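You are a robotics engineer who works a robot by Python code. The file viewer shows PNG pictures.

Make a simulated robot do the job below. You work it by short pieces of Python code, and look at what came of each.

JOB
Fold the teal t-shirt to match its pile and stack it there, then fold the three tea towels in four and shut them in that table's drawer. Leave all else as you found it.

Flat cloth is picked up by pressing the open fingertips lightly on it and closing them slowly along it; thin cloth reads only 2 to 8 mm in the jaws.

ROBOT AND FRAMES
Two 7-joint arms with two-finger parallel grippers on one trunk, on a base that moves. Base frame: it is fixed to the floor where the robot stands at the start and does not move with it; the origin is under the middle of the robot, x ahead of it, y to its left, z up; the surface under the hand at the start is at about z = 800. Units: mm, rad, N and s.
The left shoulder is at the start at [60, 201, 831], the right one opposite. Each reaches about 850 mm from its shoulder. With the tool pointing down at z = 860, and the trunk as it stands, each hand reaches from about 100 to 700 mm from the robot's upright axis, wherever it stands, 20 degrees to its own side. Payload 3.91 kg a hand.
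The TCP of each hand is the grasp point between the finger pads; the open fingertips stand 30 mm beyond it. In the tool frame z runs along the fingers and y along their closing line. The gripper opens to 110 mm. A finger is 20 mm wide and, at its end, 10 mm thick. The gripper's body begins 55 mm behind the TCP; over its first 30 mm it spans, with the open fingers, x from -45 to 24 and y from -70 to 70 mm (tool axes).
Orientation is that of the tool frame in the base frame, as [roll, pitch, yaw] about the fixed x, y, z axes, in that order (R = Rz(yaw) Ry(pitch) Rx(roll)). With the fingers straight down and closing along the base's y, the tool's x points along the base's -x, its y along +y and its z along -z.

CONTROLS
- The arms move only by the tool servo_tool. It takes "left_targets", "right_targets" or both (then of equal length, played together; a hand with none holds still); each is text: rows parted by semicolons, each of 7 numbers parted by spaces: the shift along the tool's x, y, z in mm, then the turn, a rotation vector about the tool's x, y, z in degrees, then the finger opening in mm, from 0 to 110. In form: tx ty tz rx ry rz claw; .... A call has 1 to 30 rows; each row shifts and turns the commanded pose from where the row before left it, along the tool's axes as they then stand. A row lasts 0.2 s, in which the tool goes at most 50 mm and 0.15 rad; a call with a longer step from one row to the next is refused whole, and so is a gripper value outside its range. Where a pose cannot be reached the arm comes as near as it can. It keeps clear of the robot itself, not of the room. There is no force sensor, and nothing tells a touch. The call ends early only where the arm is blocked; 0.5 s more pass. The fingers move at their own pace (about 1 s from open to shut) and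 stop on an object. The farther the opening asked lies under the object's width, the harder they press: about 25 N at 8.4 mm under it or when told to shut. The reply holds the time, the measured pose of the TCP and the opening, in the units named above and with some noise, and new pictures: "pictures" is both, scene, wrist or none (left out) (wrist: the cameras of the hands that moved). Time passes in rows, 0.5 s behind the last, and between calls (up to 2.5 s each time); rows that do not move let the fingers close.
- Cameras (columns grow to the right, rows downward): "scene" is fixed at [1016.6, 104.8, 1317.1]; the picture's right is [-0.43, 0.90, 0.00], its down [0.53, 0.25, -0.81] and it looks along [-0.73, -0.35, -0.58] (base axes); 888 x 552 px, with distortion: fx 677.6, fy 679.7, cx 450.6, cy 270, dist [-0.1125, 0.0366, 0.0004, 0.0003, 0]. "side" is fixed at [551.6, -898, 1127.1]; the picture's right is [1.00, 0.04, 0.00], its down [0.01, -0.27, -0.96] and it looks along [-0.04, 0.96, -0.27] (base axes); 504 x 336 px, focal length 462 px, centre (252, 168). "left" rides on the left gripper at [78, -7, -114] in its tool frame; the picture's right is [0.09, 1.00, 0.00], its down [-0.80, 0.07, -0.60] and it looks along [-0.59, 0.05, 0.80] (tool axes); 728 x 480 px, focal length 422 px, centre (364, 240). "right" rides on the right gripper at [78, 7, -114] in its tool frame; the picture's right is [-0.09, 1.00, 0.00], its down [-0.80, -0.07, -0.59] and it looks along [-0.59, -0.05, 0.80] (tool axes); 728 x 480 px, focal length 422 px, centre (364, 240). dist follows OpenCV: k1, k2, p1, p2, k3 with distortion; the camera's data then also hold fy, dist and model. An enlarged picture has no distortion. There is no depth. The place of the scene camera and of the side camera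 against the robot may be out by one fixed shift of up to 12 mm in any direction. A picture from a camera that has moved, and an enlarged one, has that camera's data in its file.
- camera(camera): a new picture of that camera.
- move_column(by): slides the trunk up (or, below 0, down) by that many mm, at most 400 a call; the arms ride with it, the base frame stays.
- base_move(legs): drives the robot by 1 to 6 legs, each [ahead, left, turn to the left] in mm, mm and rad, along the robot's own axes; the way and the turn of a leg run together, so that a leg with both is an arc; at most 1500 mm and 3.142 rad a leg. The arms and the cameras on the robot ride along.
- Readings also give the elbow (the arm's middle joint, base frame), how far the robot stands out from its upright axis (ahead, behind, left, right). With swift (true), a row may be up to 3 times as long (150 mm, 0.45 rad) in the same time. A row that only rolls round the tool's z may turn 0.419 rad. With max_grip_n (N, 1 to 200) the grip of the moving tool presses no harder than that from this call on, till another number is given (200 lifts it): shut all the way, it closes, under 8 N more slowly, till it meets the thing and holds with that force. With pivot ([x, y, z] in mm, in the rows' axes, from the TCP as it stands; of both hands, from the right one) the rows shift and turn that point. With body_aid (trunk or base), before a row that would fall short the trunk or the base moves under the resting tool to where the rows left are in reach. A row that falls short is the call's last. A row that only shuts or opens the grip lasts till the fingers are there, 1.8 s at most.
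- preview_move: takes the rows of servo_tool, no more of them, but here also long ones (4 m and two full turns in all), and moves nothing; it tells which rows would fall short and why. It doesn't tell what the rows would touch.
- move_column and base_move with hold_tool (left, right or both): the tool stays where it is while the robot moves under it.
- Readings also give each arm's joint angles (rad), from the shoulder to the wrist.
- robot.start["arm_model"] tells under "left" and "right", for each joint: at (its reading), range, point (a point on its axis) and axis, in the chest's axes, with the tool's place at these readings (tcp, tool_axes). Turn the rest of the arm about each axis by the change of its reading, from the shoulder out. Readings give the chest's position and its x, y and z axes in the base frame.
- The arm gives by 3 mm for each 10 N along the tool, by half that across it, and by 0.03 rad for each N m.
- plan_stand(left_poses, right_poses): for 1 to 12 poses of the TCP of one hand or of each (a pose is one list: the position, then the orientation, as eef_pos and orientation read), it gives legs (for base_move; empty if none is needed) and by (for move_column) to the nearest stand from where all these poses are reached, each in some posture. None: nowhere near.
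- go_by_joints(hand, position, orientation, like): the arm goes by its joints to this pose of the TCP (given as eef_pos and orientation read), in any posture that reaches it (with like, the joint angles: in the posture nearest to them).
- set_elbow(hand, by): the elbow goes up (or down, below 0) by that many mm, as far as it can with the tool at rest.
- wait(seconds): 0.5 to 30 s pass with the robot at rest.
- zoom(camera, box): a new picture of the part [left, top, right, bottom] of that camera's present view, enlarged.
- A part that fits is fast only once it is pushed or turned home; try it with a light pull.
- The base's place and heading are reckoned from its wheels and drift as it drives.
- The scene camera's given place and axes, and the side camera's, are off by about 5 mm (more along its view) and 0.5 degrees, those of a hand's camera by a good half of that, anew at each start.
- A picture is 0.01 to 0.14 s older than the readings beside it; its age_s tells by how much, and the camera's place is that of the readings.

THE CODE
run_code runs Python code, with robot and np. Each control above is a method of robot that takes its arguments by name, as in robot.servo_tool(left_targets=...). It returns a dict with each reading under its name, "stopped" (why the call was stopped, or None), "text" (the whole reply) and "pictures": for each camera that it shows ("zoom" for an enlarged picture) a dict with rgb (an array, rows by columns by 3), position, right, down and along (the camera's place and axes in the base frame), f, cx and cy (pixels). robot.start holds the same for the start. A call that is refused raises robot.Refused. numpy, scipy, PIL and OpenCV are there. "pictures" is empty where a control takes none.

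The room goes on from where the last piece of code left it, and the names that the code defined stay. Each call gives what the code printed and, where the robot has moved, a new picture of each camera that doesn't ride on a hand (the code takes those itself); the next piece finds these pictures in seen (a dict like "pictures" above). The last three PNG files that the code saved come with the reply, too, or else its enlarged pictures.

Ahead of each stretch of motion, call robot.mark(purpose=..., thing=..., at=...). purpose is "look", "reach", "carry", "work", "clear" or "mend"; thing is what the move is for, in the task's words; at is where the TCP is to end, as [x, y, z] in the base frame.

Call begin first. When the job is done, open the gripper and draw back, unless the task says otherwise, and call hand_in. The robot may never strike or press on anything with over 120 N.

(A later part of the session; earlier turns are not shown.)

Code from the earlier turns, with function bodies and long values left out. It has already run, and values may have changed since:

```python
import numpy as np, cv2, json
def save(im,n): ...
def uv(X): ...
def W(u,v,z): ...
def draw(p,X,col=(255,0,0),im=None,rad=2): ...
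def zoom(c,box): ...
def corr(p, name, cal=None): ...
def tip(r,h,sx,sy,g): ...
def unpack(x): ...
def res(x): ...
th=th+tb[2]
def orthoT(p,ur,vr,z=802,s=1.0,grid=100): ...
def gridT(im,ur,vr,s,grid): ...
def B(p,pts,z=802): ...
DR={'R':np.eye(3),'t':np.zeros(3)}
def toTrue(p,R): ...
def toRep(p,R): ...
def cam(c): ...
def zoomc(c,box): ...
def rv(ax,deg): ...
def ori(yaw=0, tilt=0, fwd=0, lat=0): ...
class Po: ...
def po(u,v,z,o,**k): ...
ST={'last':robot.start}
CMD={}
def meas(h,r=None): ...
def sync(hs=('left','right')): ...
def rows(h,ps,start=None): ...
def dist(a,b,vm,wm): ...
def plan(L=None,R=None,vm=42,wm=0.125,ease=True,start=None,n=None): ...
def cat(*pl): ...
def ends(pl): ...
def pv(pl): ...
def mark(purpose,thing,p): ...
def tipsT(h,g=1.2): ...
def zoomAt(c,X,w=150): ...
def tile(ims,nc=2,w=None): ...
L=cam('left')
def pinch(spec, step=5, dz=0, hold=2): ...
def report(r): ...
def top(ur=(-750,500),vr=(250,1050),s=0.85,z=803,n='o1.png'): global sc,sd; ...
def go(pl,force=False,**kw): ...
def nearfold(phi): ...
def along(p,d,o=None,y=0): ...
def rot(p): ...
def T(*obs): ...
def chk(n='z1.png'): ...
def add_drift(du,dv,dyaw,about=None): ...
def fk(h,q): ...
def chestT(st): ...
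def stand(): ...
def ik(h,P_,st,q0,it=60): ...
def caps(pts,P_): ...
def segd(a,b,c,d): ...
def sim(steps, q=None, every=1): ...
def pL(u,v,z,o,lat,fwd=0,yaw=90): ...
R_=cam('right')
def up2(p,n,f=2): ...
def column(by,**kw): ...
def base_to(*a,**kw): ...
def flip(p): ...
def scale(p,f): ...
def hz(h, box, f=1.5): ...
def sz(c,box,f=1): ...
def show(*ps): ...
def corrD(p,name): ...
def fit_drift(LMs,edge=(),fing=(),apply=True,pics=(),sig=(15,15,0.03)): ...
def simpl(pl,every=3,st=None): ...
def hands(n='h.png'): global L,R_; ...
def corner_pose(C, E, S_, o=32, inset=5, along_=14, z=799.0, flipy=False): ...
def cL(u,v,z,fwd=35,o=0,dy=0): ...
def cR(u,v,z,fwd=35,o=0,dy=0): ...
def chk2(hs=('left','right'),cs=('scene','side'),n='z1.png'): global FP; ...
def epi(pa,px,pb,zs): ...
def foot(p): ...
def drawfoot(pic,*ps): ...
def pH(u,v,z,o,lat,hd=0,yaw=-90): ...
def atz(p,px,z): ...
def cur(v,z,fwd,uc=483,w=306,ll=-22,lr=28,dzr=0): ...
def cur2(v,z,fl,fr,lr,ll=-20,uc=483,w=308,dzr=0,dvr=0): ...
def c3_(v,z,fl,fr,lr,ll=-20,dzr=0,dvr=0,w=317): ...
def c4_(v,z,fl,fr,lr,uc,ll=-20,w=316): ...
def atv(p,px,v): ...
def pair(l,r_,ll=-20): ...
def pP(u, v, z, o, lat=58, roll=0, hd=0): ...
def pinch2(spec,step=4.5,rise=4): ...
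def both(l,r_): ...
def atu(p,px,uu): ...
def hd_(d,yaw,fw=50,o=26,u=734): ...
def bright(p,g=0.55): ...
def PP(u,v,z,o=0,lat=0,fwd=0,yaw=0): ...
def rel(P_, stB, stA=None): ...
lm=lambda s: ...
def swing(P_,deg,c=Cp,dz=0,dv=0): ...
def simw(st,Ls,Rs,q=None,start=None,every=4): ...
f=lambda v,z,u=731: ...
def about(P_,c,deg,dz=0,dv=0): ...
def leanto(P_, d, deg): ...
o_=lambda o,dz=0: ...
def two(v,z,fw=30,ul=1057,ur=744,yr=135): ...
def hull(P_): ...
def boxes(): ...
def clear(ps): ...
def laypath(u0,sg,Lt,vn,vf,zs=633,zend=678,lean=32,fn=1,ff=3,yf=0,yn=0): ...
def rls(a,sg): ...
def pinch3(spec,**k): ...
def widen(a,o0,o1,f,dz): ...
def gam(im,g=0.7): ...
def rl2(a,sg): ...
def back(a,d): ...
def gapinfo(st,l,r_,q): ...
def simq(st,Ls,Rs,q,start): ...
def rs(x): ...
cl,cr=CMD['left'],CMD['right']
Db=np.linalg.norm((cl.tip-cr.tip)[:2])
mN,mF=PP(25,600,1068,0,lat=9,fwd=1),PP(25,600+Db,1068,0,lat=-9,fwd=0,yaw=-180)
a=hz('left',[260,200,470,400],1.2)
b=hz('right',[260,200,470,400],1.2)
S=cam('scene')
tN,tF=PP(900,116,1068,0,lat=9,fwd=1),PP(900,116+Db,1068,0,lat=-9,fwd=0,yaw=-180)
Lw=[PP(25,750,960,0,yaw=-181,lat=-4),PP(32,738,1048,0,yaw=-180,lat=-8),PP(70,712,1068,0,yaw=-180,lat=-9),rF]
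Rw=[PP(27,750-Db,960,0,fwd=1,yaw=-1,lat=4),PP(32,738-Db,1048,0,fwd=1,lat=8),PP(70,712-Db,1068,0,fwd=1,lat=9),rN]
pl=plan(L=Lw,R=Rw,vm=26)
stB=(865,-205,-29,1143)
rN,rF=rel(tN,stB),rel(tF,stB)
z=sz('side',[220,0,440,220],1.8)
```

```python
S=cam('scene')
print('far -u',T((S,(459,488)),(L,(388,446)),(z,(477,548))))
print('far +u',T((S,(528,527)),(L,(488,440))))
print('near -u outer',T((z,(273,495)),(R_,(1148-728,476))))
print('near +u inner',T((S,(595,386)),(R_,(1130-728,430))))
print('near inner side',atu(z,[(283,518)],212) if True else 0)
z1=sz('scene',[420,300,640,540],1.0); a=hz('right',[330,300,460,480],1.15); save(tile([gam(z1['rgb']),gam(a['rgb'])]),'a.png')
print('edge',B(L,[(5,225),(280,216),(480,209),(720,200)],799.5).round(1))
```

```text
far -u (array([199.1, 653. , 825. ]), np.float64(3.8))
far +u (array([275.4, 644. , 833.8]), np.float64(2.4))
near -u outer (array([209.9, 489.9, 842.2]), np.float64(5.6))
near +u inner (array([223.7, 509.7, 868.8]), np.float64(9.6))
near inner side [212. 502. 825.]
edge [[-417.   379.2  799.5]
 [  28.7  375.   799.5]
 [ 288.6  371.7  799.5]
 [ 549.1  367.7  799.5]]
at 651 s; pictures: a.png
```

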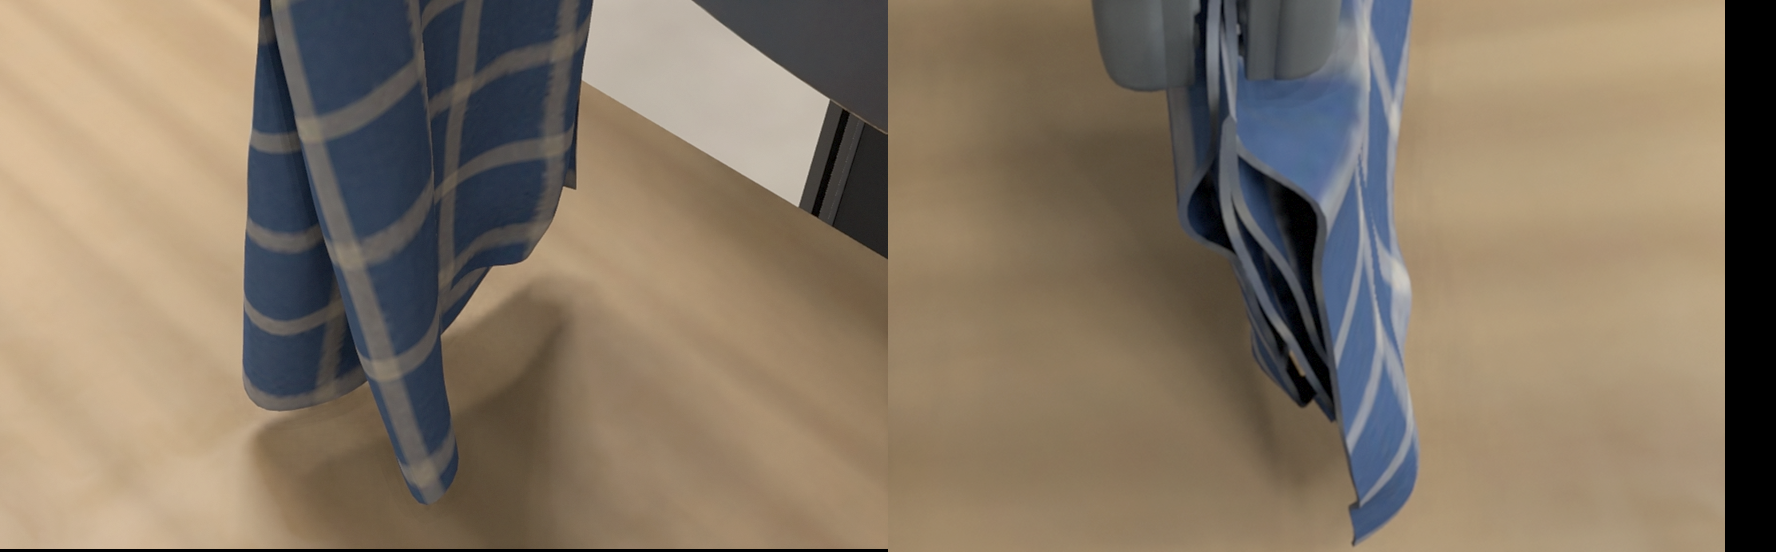

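```python
sd=cam('side');S=cam('scene')
for u_ in (250,300,350): print(u_,atu(sd,[(152,200)],u_),atu(sd,[(85,200)],u_))
for z_ in (600,700,800): print(z_,B(S,[(692,385),(793,445),(846,338),(768,420)],z_).round(0))
print({k:v for k,v in ST['last'].items() if 'stands' in k or 'out' in k})
```

```text
250 [250. 178. 742.] [250. -39. 712.]
300 [300. 142. 721.] [300. -88. 689.]
350 [350. 104. 699.] [ 350. -138.  666.]
600 [[ 197.  158.  600.]
 [ 359.  159.  600.]
 [ 326. -128.  600.]
 [ 313.  140.  600.]]
700 [[234. 262. 700.]
 [374. 263. 700.]
 [345.  16. 700.]
 [333. 247. 700.]]
800 [[271. 367. 800.]
 [388. 367. 800.]
 [364. 160. 800.]
 [354. 354. 800.]]
{"left joints allow a turn about the tool's z of": [0.524, -5.585], "right joints allow a turn about the tool's z of": [2.793, -4.363], 'stands out': [460.0, 287.0, 402.0, 298.0]}
at 651 s; pictures: none, as the robot has not moved
```

```python
def base_via(pts,hd=None):
    r=ST['last'];c=DR['R']@np.array(r['chest position'])+DR['t'];ax=DR['R']@np.array(r['chest axes'][0])
    h0=np.arctan2(ax[1],ax[0]);legs=[]
    for p in pts:
        t=W(p[0],p[1],0);d=(t-c)[:2];dh=0. if len(p)<3 else (-th+np.radians(p[2]))-h0
        hm=h0+dh/2;k=1 if abs(dh)<1e-3 else (dh/2)/np.sin(dh/2)
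        legs.append([float(k*(d[0]*np.cos(hm)+d[1]*np.sin(hm))),float(k*(-d[0]*np.sin(hm)+d[1]*np.cos(hm))),float(dh)]);c=t;h0+=dh
    r=robot.base_move(legs=legs);ST['last']=r;sync();print('legs',np.round(legs,3));report(r);return r
tN,tF=PP(890,116,1068,0,lat=9,fwd=1),PP(890,116+Db,1068,0,lat=-9,fwd=0,yaw=-180)
mark('carry','blue tea towel to the drawer',tN)
r=base_via([(300,5),(852,-207)])
print(stand(),r['stopped'])
hands(); z=sz('side',[120,10,360,230],1.6); save(z['rgb'],'z.png')
```

```text
legs [[-225.929   23.457    0.   ]
 [-447.879  386.073    0.   ]]
t 656.0 stopped None | chest [ 862.6 -198.9 1143.3] hd -33.6
  left tip(u,v,z)=[ 895.7  254.1 1068. ] dir=[-0.157  0.001 -0.988] y=[-0.988 -0.002  0.157] o=8.4 err [0. 0. 0.] elb [1110.3  120.3 1455.1] q [ 0.47  0.12  0.44  2.01 -0.32  0.96 -2.51]
  right tip(u,v,z)=[ 898.3  121.3 1066.9] dir=[ 0.153  0.016 -0.988] y=[ 0.988 -0.001  0.153] o=4.7 err [0. 0. 0.] elb [ 651.2  -19.4 1424.7] q [-0.76  0.78  0.43  1.64 -0.4   1.03  0.86]
(np.float64(862.6), np.float64(-198.9), np.float64(-29.1034106258358), np.float64(1143.3)) None
at 657 s; pictures: scene, side, h.png, z.png
```

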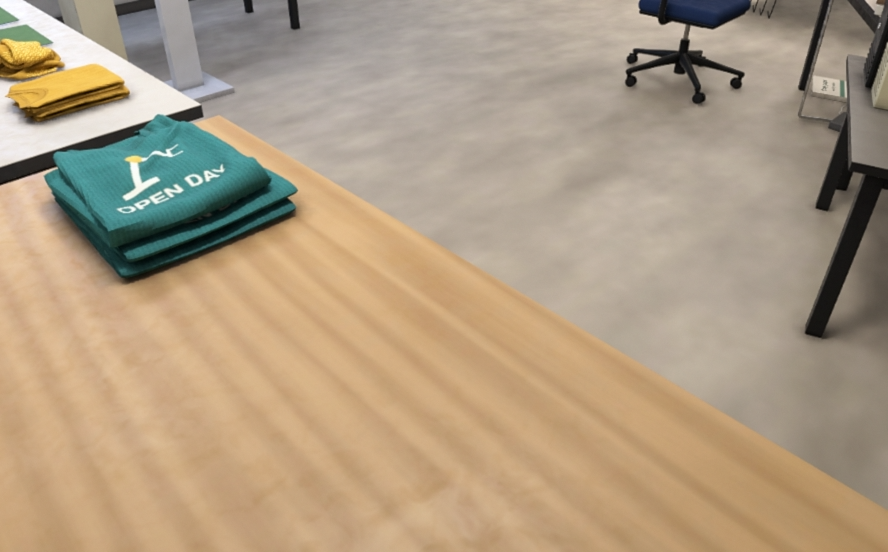

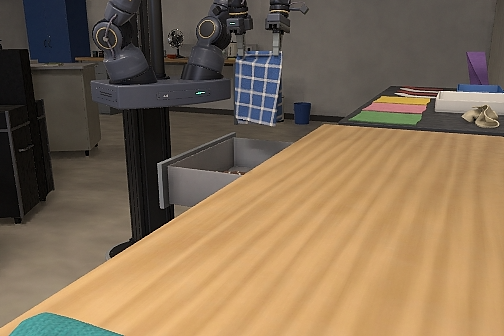

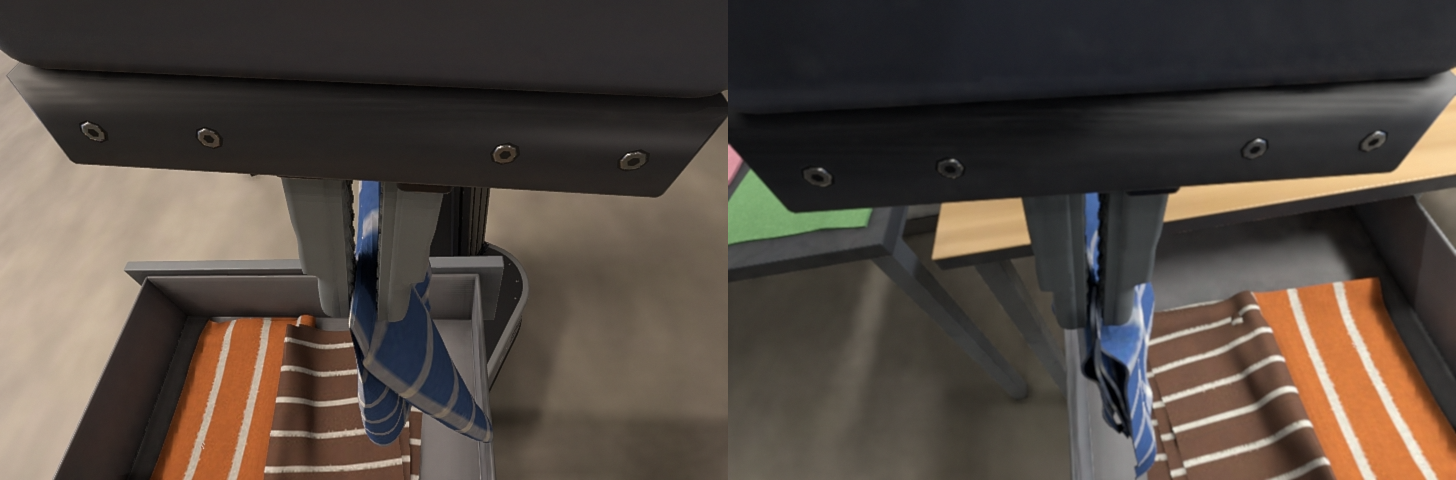

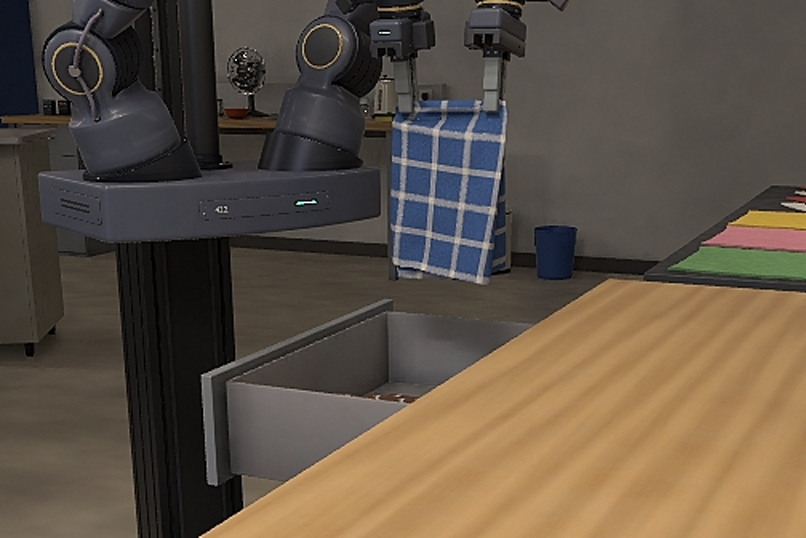

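```python
print('table edge',B(R_,[(932-728,259),(1020-728,246),(1170-728,222),(1300-728,199),(1450-728,174)],799.5).round(1))
print('front panel top',B(L,[(126,262),(124,270),(502,257),(503,265)],763).round(1))
print('inner corners top',B(L,[(152,279),(474,277),(60,470),(483,470)],751).round(1))
print('walls R cam',B(R_,[(1066-728,340),(1072-728,470),(1413-728,196),(1450-728,243)],751).round(1))
print('brown',B(L,[(287,324),(265,478),(420,415),(410,415)],645).round(0),B(R_,[(1245-728,292)],667).round(0))
```

```text
table edge [[1124.8  373.   799.5]
 [1008.9  370.8  799.5]
 [ 819.7  369.9  799.5]
 [ 662.1  372.5  799.5]
 [ 488.5  373.   799.5]]
front panel top [[ 481.9   25.8  763. ]
 [ 485.    39.5  763. ]
 [1002.8   29.   763. ]
 [1002.7   40.6  763. ]]
inner corners top [[525.6  47.6 751. ]
 [968.7  49.8 751. ]
 [516.5 288.7 751. ]
 [962.3 261.  751. ]]
walls R cam [[965.3 258.3 751. ]
 [966.2 121.7 751. ]
 [502.6 385.8 751. ]
 [501.4 309.1 751. ]]
brown [[697.  65. 645.]
 [710. 270. 645.]
 [898. 188. 645.]
 [885. 188. 645.]] [[723. 330. 667.]]
at 657 s; pictures: none, as the robot has not moved
```

```python
add_drift(0,8,0)
Nb,Fb=laypath(888,-1,238,113,113+Db,zs=639,zend=694,lean=32,fn=1,ff=0,yf=-180)
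preN=[PP(890,117,975,0,lat=6,fwd=1)];preF=[PP(889,117+Db,975,0,lat=-6,yaw=-180)]
pa=plan(L=preF+[Fb[0]],R=preN+[Nb[0]],vm=28)
pb=plan(L=Fb[1:],R=Nb[1:],vm=22,start={'left':Fb[0],'right':Nb[0]})
pl=cat(pa,pb)
print(clear(pl['left']),clear(pl['right']),[uv(p.tip)[0].round(0) for p in Nb])
simpl(pl);pv(pl)
```

```text
{'front': 149, 'wallR': 34, 'wallL': 147, 'floor': 56, 'table': 22} {'front': 30, 'wallR': 33, 'wallL': 147, 'floor': 56, 'table': 218} [array([888., 113., 891.]), array([875., 113., 876.]), array([808., 113., 859.]), array([738., 113., 818.]), array([690., 113., 763.]), array([661., 113., 694.])]
0  l e0 q[ 0.5  0.1  0.4  2.  -0.3  0.9 -2.5] elb[1107   62 1450] | r e0 q[-0.8  0.8  0.4  1.7 -0.4  1.   0.9] elb[ 639  -47 1422] | gap 38
3  l e0 q[ 0.4  0.3  0.4  2.1 -0.6  0.7 -2.3] elb[1094  118 1429] | r e0 q[-0.8  0.9  0.3  1.8 -0.5  0.8  0.9] elb[ 661  -22 1404] | gap 38
6  l e0 q[ 0.3  0.6  0.2  2.1 -0.9  0.6 -2. ] elb[1051  180 1395] | r e0 q[-0.9  1.1  0.2  1.8 -0.6  0.7  1. ] elb[ 709    6 1372] | gap 35
9  l e0 q[ 0.2  0.7  0.1  2.1 -1.   0.6 -1.8] elb[1010  205 1375] | r e0 q[-0.8  1.1  0.2  1.8 -0.6  0.6  1. ] elb[ 700   18 1361] | gap 37
12  l e0 q[-0.   0.9  0.1  1.9 -0.9  0.7 -1.7] elb[ 944  219 1348] | r e0 q[-0.6  1.1  0.2  1.9 -0.7  0.4  0.9] elb[ 631   24 1356] | gap 37
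15  l e0 q[-0.1  1.1  0.1  1.7 -0.9  0.9 -1.7] elb[ 880  224 1306] | r e0 q[-0.3  1.1  0.2  2.  -0.8  0.3  0.7] elb[ 556   28 1326] | gap 37
18  l e0 q[-0.2  1.3  0.1  1.4 -0.8  1.1 -1.7] elb[ 823  219 1249] | r e0 q[-0.   1.2  0.2  1.9 -0.8  0.3  0.5] elb[ 478   19 1270] | gap 37
21  l e0 q[-0.3  1.6  0.1  1.1 -0.8  1.2 -1.7] elb[ 778  202 1177] | r e0 q[ 0.2  1.3  0.3  1.8 -0.8  0.4  0.2] elb[ 414   -7 1193] | gap 36
24  l e0 q[-0.3  1.8  0.1  0.7 -0.8  1.4 -1.8] elb[ 754  176 1104] | r e0 q[ 0.4  1.5  0.4  1.6 -0.8  0.5  0. ] elb[ 385  -37 1123] | gap 33
preview(25): every row is in reach
at 658 s; pictures: scene, side
```

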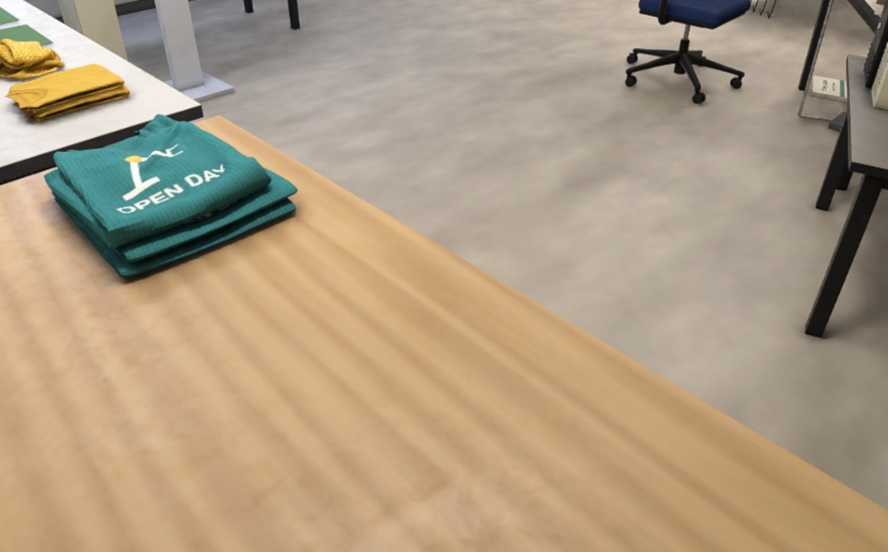

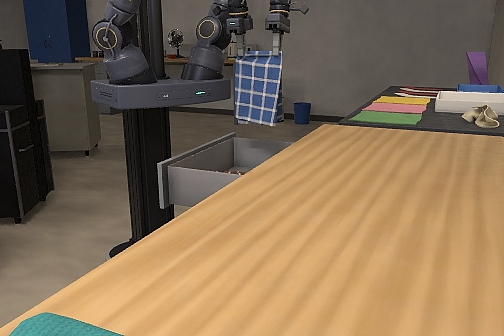

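```python
Nb,Fb=laypath(886,-1,238,113,113+Db,zs=639,zend=694,lean=32,fn=1,ff=0,yf=-180)
preN=[PP(886,117,975,0,lat=7,fwd=1)];preF=[PP(884,117+Db,975,0,lat=-8,yaw=-180)]
pa=plan(L=preF+[Fb[0]],R=preN+[Nb[0]],vm=28)
pb=plan(L=Fb[1:4],R=Nb[1:4],vm=22,start={'left':Fb[0],'right':Nb[0]})
mark('carry','blue tea towel into the drawer',Nb[-1])
r=go(cat(pa,pb))
hands(); z=sz('side',[150,60,330,220],1.6); save(z['rgb'],'z.png')
```

```text
t 662.3 stopped None | chest [ 862.3 -191.1 1143.5] hd -33.6
  left tip(u,v,z)=[734.8 247.3 818.6] dir=[ 0.288  0.004 -0.957] y=[-0.957 -0.    -0.288] o=8.5 err [-0.8  1.8  0.3] elb [ 848.8  268.7 1290.4] q [-0.18  1.15  0.12  1.59 -0.84  0.94 -1.66]
  right tip(u,v,z)=[736.4 114.8 819.9] dir=[ 0.292  0.021 -0.956] y=[ 0.956 -0.005  0.292] o=4.7 err [0.8 1.8 1.7] elb [ 536.7   50.1 1314.6] q [-0.25  1.1   0.2   1.97 -0.76  0.3   0.61]
at 663 s; pictures: scene, side, h.png, z.png
```

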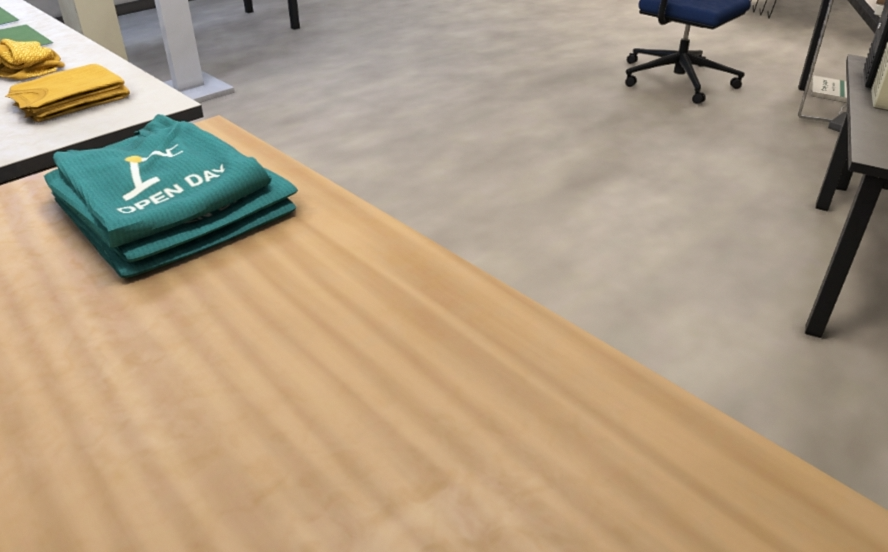

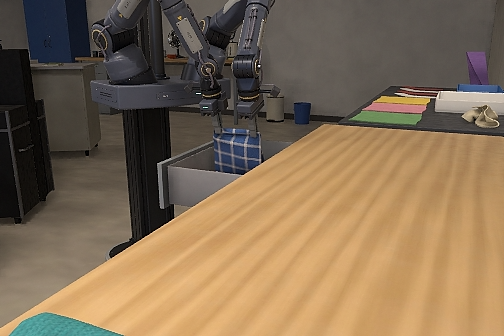

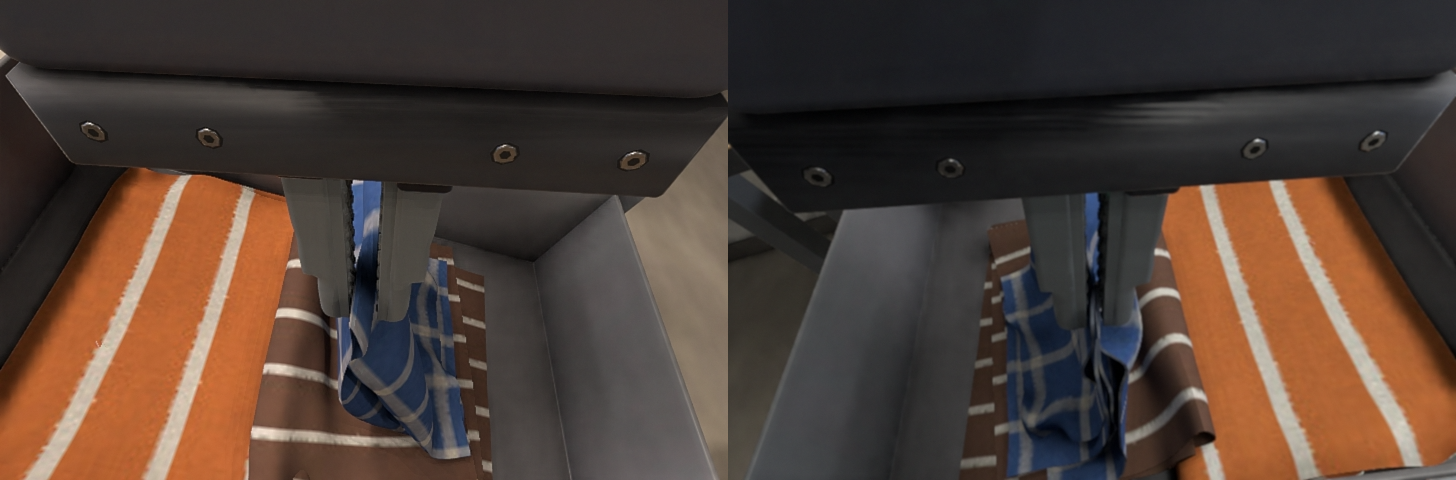

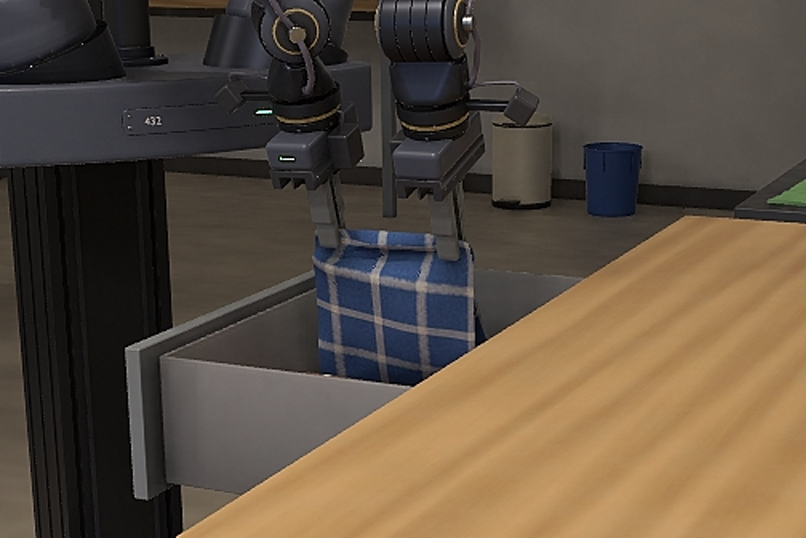

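```python
a=hz('left',[290,230,520,480],1.7); b=hz('right',[220,230,450,480],1.7)
save(gam(a['rgb']),'a.png');save(gam(b['rgb']),'b.png')
print(B(L,[(468,456),(447,263),(432,262),(400,432),(345,405)],645).round(0))
print(B(R_,[(1006-728,476),(1001-728,280)],645).round(0))
```

```text
[[872. 262. 645.]
 [861.  93. 645.]
 [845.  96. 645.]
 [818. 252. 645.]
 [774. 240. 645.]]
[[857.  93. 645.]
 [870. 263. 645.]]
at 664 s; pictures: a.png, b.png
```

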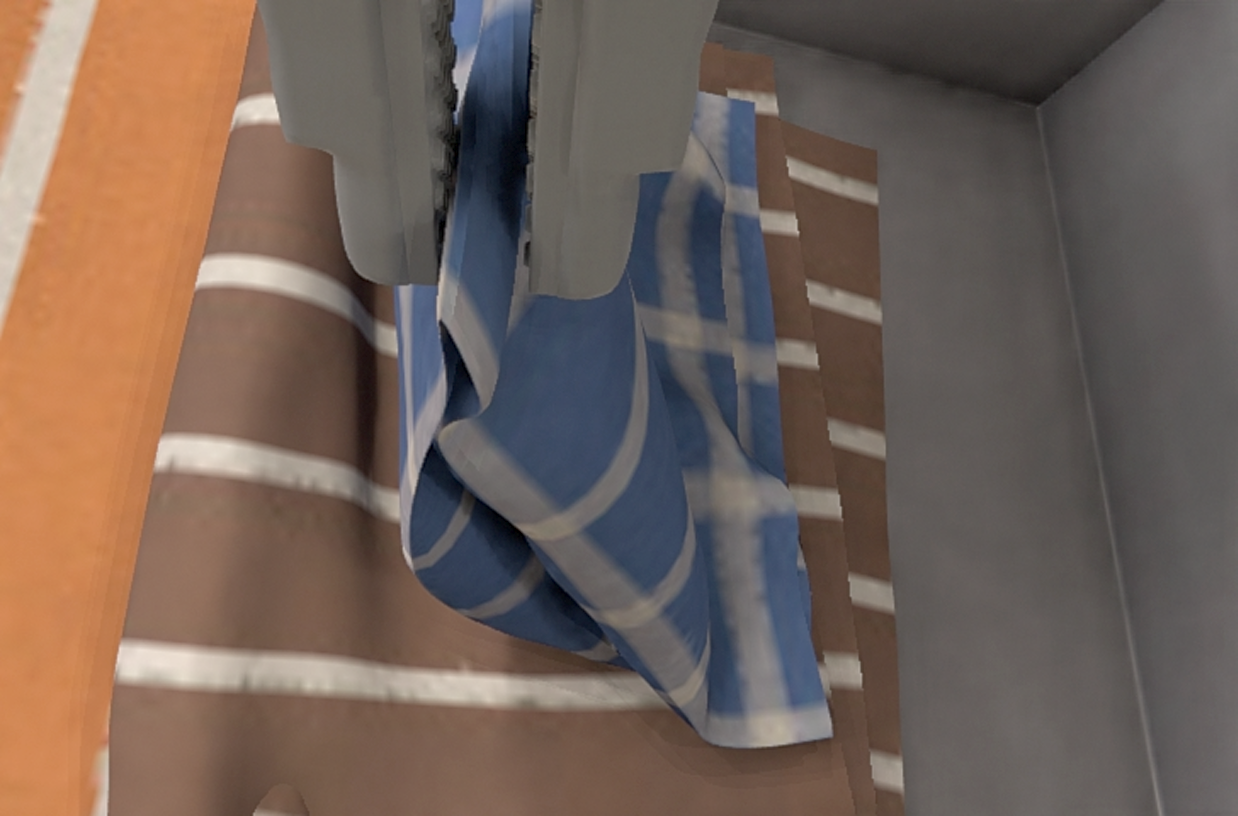

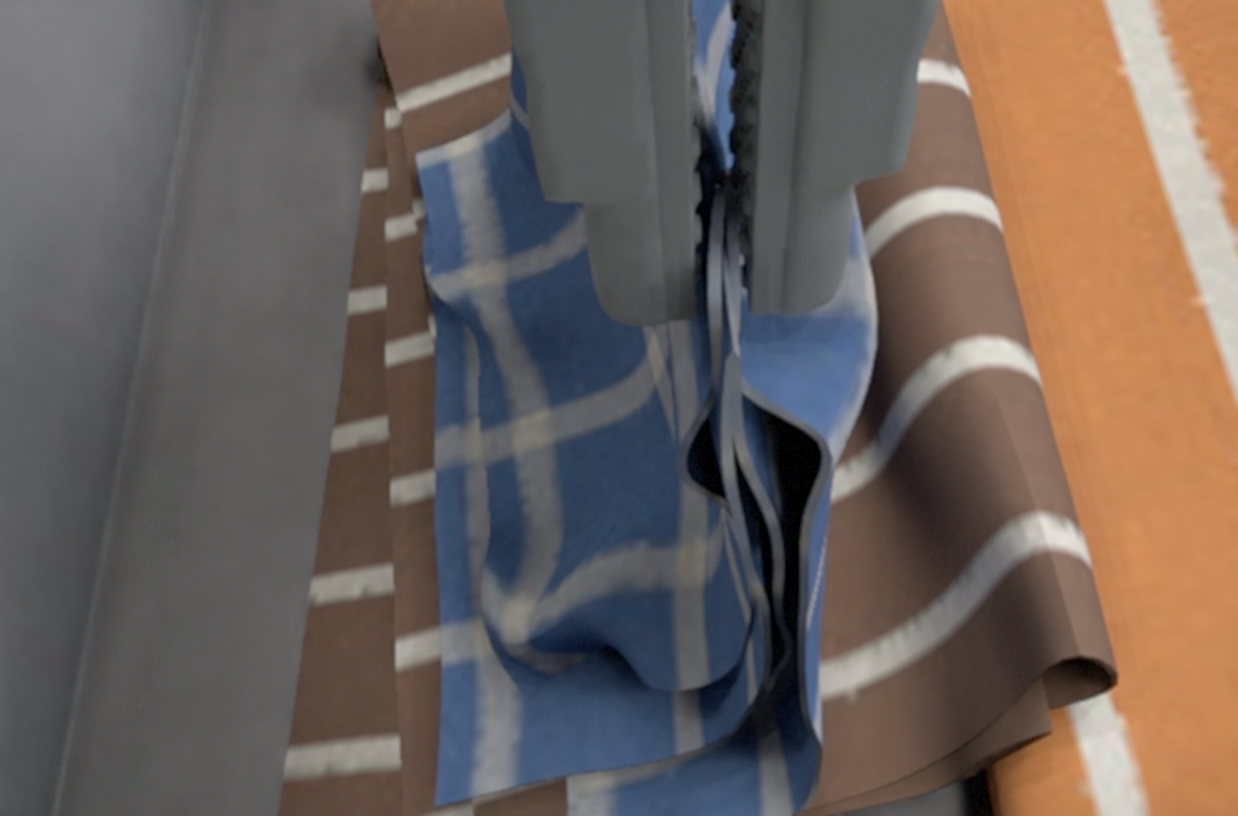

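```python
print(B(R_,[(326,476),(326,468)],645).round(0))
wN=[PP(u,113,z_,0,lat=la,fwd=1) for u,z_,la in((695,777,19),(658,735,21),(630,716,22),(604,712,22))]
wF=[PP(u,113+Db,z_,0,lat=la,yaw=-180) for u,z_,la in((695,777,19),(658,735,21),(630,716,22),(604,712,22))]
pl=plan(L=wF,R=wN,vm=20)
print(clear(pl['left']),clear(pl['right']),clear(rl2(wN[-1],-1)));simpl(pl);pv(pl)
```

```text
[[820.  88. 645.]
 [820.  93. 645.]]
{'front': 149, 'wallR': 14, 'wallL': 231, 'floor': 75, 'table': 43} {'front': 36, 'wallR': 14, 'wallL': 231, 'floor': 75, 'table': 221} {'front': 36, 'wallR': 10, 'wallL': 331, 'floor': 68, 'table': 221}
0  l e0 q[-0.2  1.2  0.1  1.5 -0.8  1.  -1.7] elb[ 849  221 1282] | r e0 q[-0.2  1.1  0.2  2.  -0.8  0.3  0.6] elb[ 523   27 1304] | gap 37
3  l e0 q[-0.2  1.4  0.1  1.3 -0.8  1.  -1.7] elb[ 812  217 1235] | r e0 q[-0.   1.2  0.2  1.9 -0.8  0.3  0.5] elb[ 480   23 1264] | gap 37
6  l e0 q[-0.3  1.5  0.1  1.1 -0.8  1.1 -1.7] elb[ 782  205 1182] | r e0 q[ 0.1  1.3  0.2  1.8 -0.8  0.3  0.3] elb[ 439    9 1217] | gap 37
9  l e0 q[-0.3  1.7  0.2  0.8 -0.8  1.3 -1.8] elb[ 754  179 1129] | r e0 q[ 0.3  1.3  0.3  1.7 -0.9  0.4  0.1] elb[ 400  -22 1185] | gap 34
10  l e0 q[-0.3  1.8  0.2  0.7 -0.8  1.3 -1.8] elb[ 751  175 1122] | r e0 q[ 0.3  1.3  0.3  1.7 -0.8  0.4  0.1] elb[ 396  -27 1183] | gap 33
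preview(11): every row is in reach
at 664 s; pictures: scene, side
```

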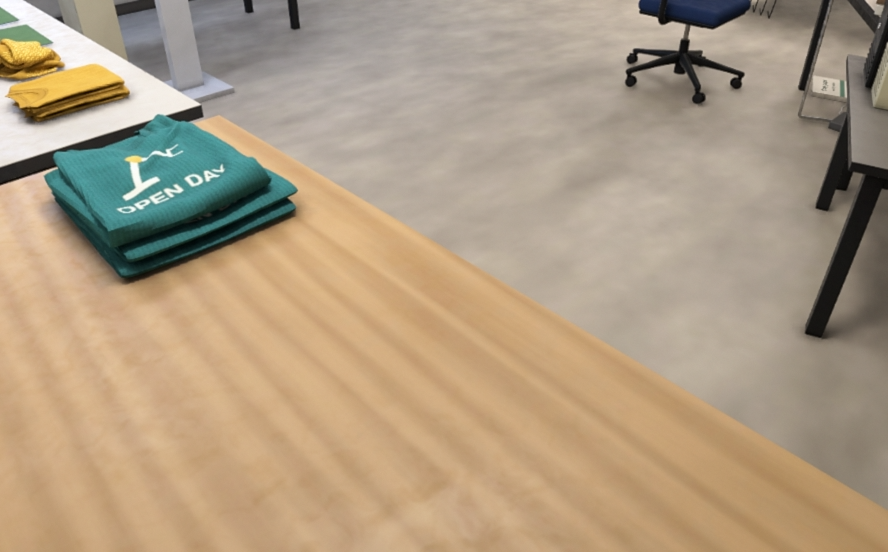

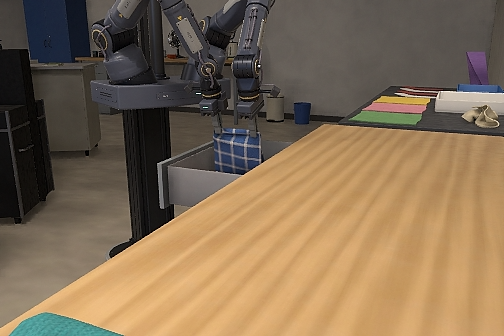

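```python
mark('carry','blue tea towel into the drawer',wN[-1])
r=go(pl)
hands()
a=hz('left',[290,180,640,480],1.3); b=hz('right',[100,180,450,480],1.3)
save(tile([gam(a['rgb']),gam(b['rgb'])]),'a.png')
```

```text
t 666.5 stopped None | chest [ 860.5 -191.3 1143.3] hd -33.6
  left tip(u,v,z)=[603.5 246.2 712.2] dir=[ 0.375  0.001 -0.927] y=[-0.927 -0.001 -0.375] o=8.5 err [-0.5  0.6  0.2] elb [ 745.4  214.6 1123.4] q [-0.32  1.75  0.16  0.72 -0.76  1.27 -1.8 ]
  right tip(u,v,z)=[605.2 114.2 713.1] dir=[ 0.381  0.02  -0.925] y=[ 0.925 -0.003  0.381] o=4.7 err [1.2 1.2 1.1] elb [ 410.6  -17.6 1184.4] q [ 0.33  1.33  0.3   1.7  -0.86  0.44  0.13]
at 667 s; pictures: scene, side, h.png, a.png
```

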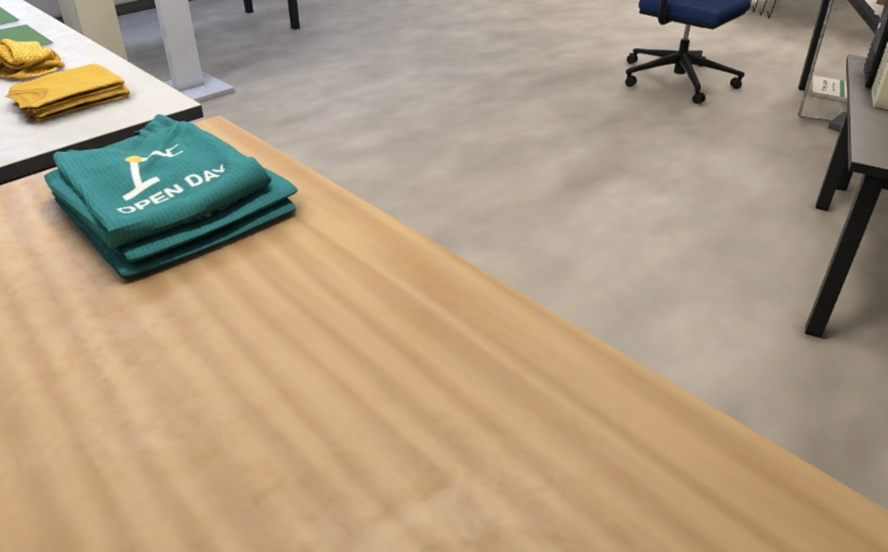

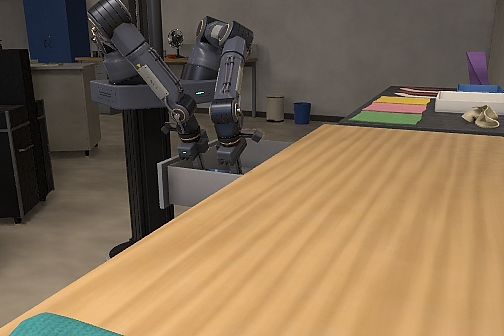

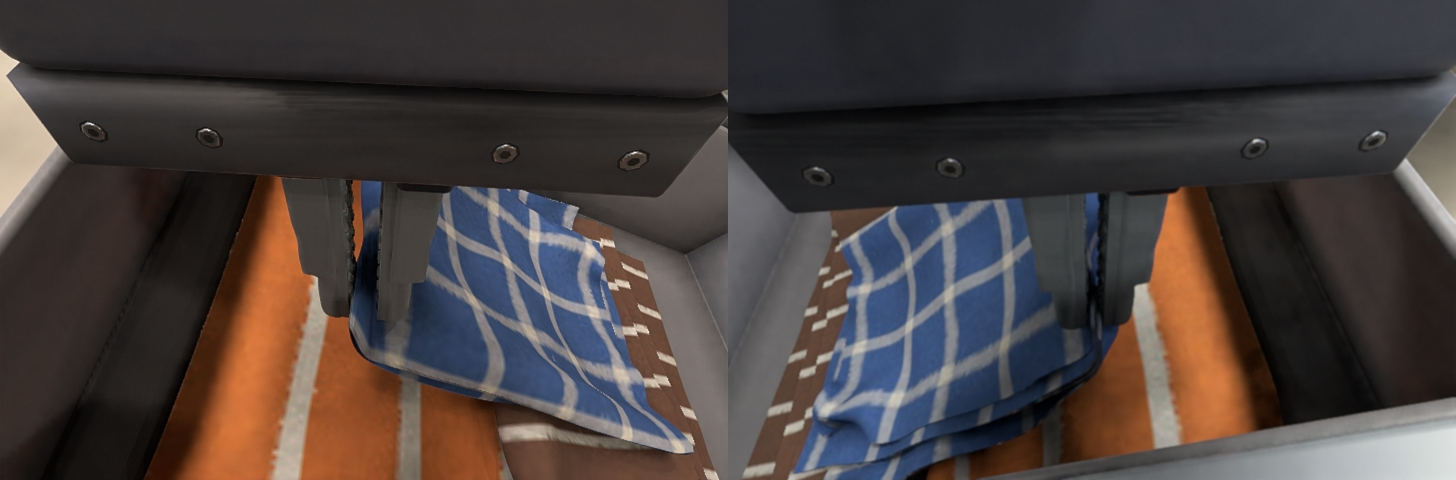

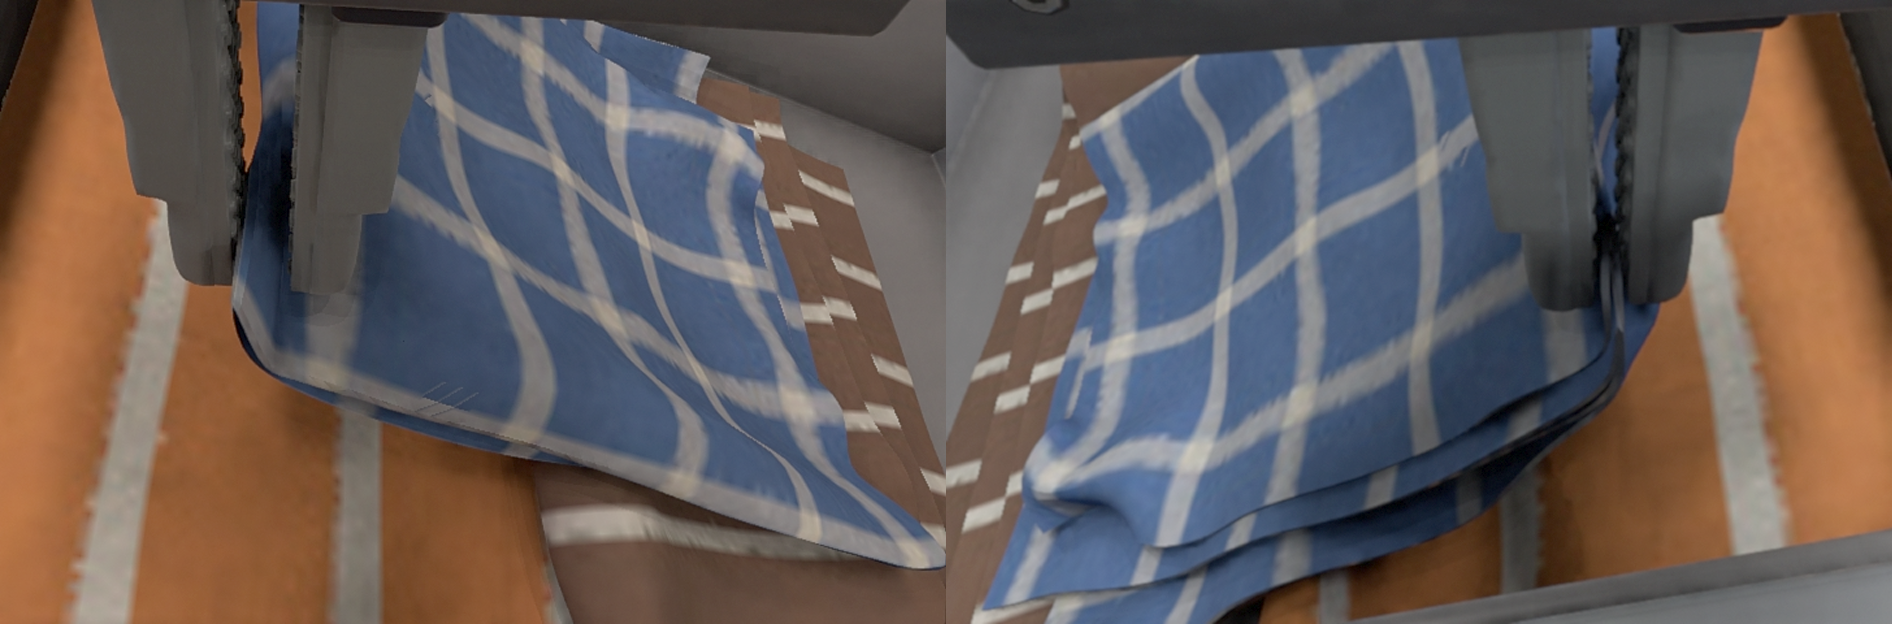

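```python
print('upper far',T((L,(693,448)),(R_,(838-728,245))))
print('upper near inner',T((L,(599,240)),(R_,(793-728,472))))
print('lower near',B(L,[(578,207),(573,226)],645).round(0))
print('brown',B(L,[(612,227),(642,260)],640).round(0))
a=hz('left',[480,170,660,300],1.3);save(gam(a['rgb']),'a.png')
```

```text
upper far (array([831. , 257.9, 667.8]), np.float64(0.4))
upper near inner (array([828.3,  97.6, 649.9]), np.float64(1.9))
lower near [[823.  59. 645.]
 [810.  86. 645.]]
brown [[866.  62. 640.]
 [891.  91. 640.]]
at 667 s; pictures: a.png
```

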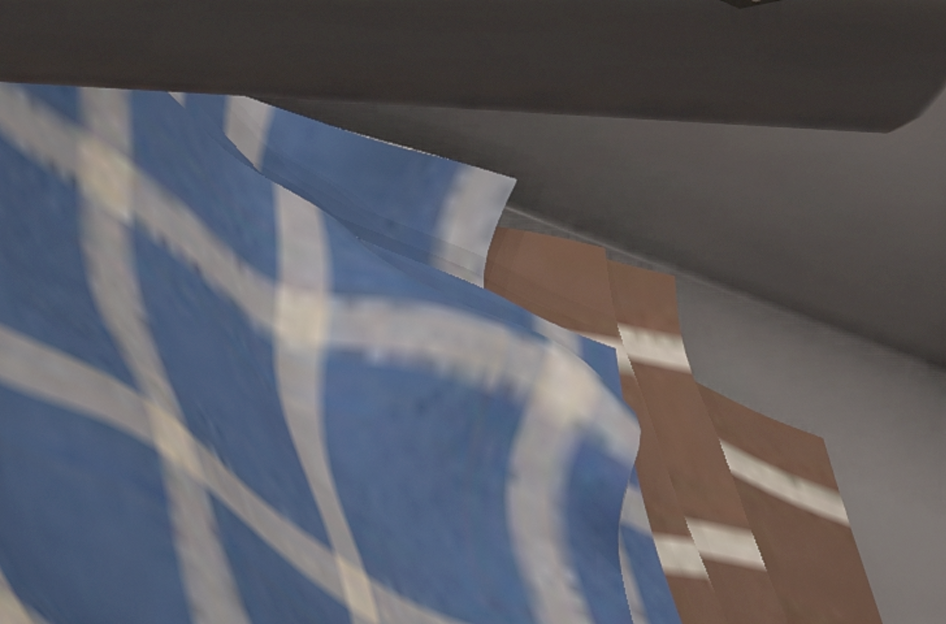

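```python
def rl3(a,sg):
    return [a.mv(u=sg*2,z=-0.5,o=14),a.mv(u=sg*5,z=-1,o=28),a.mv(u=sg*7,z=-0.5,o=28),a.mv(u=sg*8,z=0,o=28),a.mv(u=sg*9,z=0.5,o=28)]
pr={'left':rl3(CMD['left'],-1),'right':rl3(CMD['right'],-1)}
el,er=pr['left'][-1],pr['right'][-1]
oL=[back(el,25).mv(u=-10),back(el,65).mv(u=-14),PP(610,262,865,50,lat=6,yaw=-180)]
oR=[back(er,25).mv(u=-10),back(er,65).mv(u=-14),PP(590,85,865,30,lat=6,fwd=3,yaw=-8)]
pw=plan(L=oL,R=oR,vm=30,start={'left':el,'right':er})
print(clear(pr['left']+pw['left']),clear(pr['right']+pw['right']))
mark('clear','blue tea towel',oR[-1])
r=go(cat(pr,pw))
hands()
```

```text
{'front': 149, 'wallR': 13, 'wallL': 331, 'floor': 69, 'table': 42} {'front': 36, 'wallR': 12, 'wallL': 331, 'floor': 69, 'table': 221}
t 670.1 stopped None | chest [ 861.3 -191.8 1143.7] hd -33.6
  left tip(u,v,z)=[610.  260.6 864.7] dir=[ 0.105 -0.003 -0.994] y=[-0.994 -0.004 -0.105] o=53.0 err [-0.  -1.4 -0.3] elb [ 824.8  252.9 1283.4] q [-0.25  1.21  0.24  1.28 -0.74  1.04 -1.76]
  right tip(u,v,z)=[588.1  85.5 865.5] dir=[ 0.107  0.053 -0.993] y=[0.985 0.133 0.113] o=29.6 err [-1.9  0.5  0.5] elb [ 488.3  -44.1 1367.4] q [-0.02  0.8   0.17  2.09 -0.91  0.45  0.63]
at 670 s; pictures: scene, side, h.png
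```

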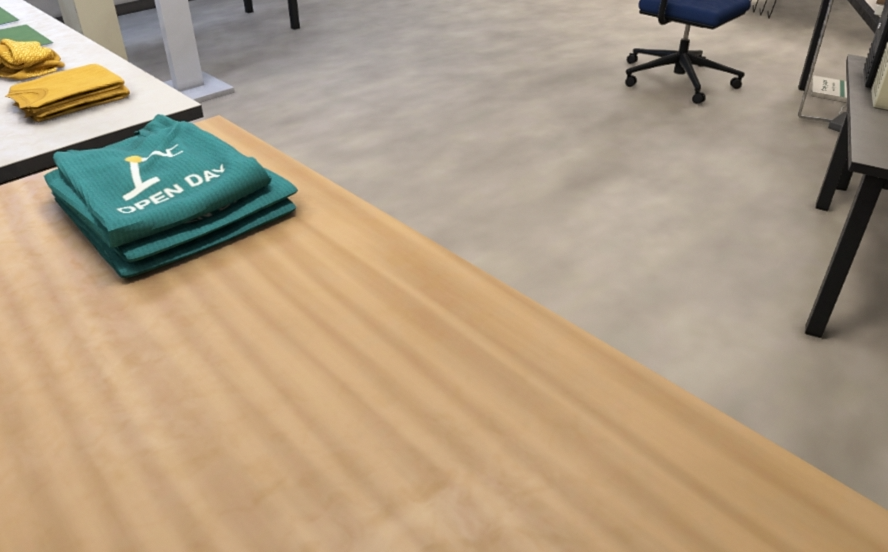

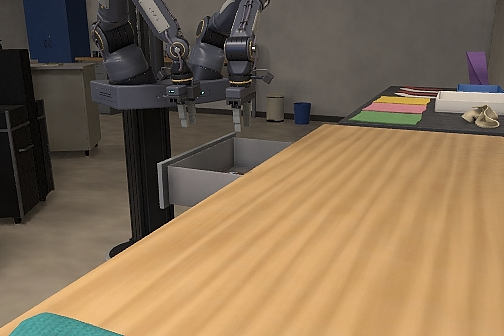

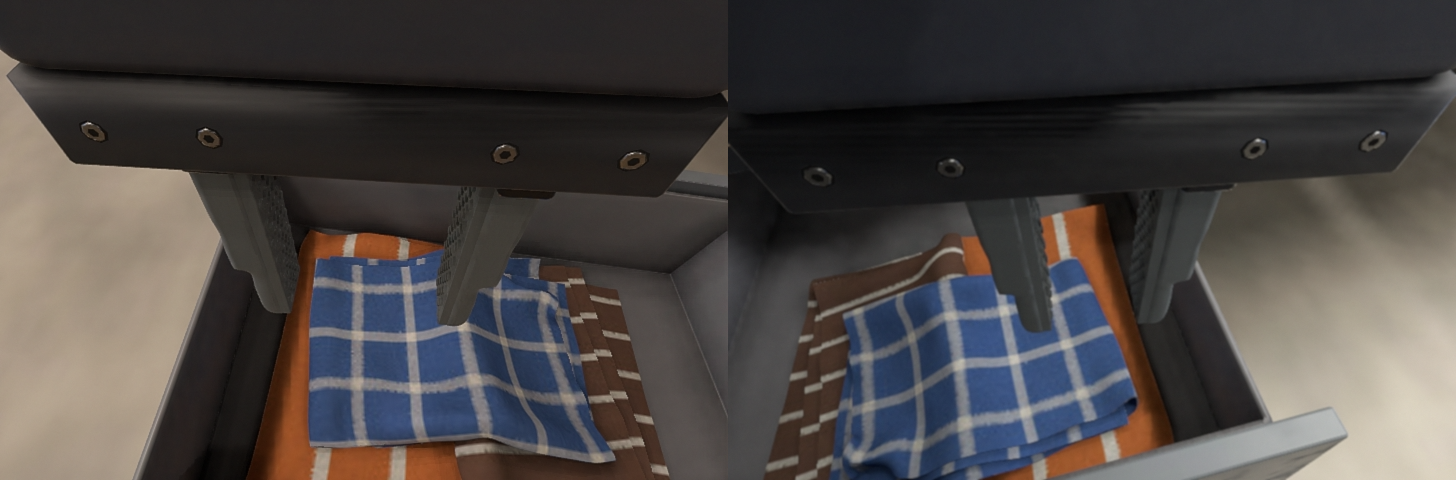

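```python
a=hz('left',[240,210,690,480],2.0); b=hz('right',[20,190,470,480],2.0)
save(gam(a['rgb'],.85),'a.png');save(gam(b['rgb'],.85),'b.png')
z1=sz('scene',[20,90,330,300],1.2);save(z1['rgb'],'c.png')
print(B(L,[(315,260),(309,445),(614,460),(565,283),(540,258)],655).round(0))
print(T((L,(309,445)),(R_,(1080-728,261))),T((L,(490,440)),(R_,(950-728,277))))
print('panel',B(R_,[(1333-728,409),(1346-728,434),(1100-728,467)],763).round(1))
```

```text
[[572. 110. 655.]
 [593. 276. 655.]
 [835. 263. 655.]
 [829. 100. 655.]
 [807.  72. 655.]]
(array([589. , 274.2, 642.1]), np.float64(4.7)) (array([717.6, 265.3, 683.1]), np.float64(8.6))
panel [[477.2  50.7 763. ]
 [477.8  38.2 763. ]
 [603.8  53.7 763. ]]
at 670 s; pictures: a.png, b.png, c.png
```

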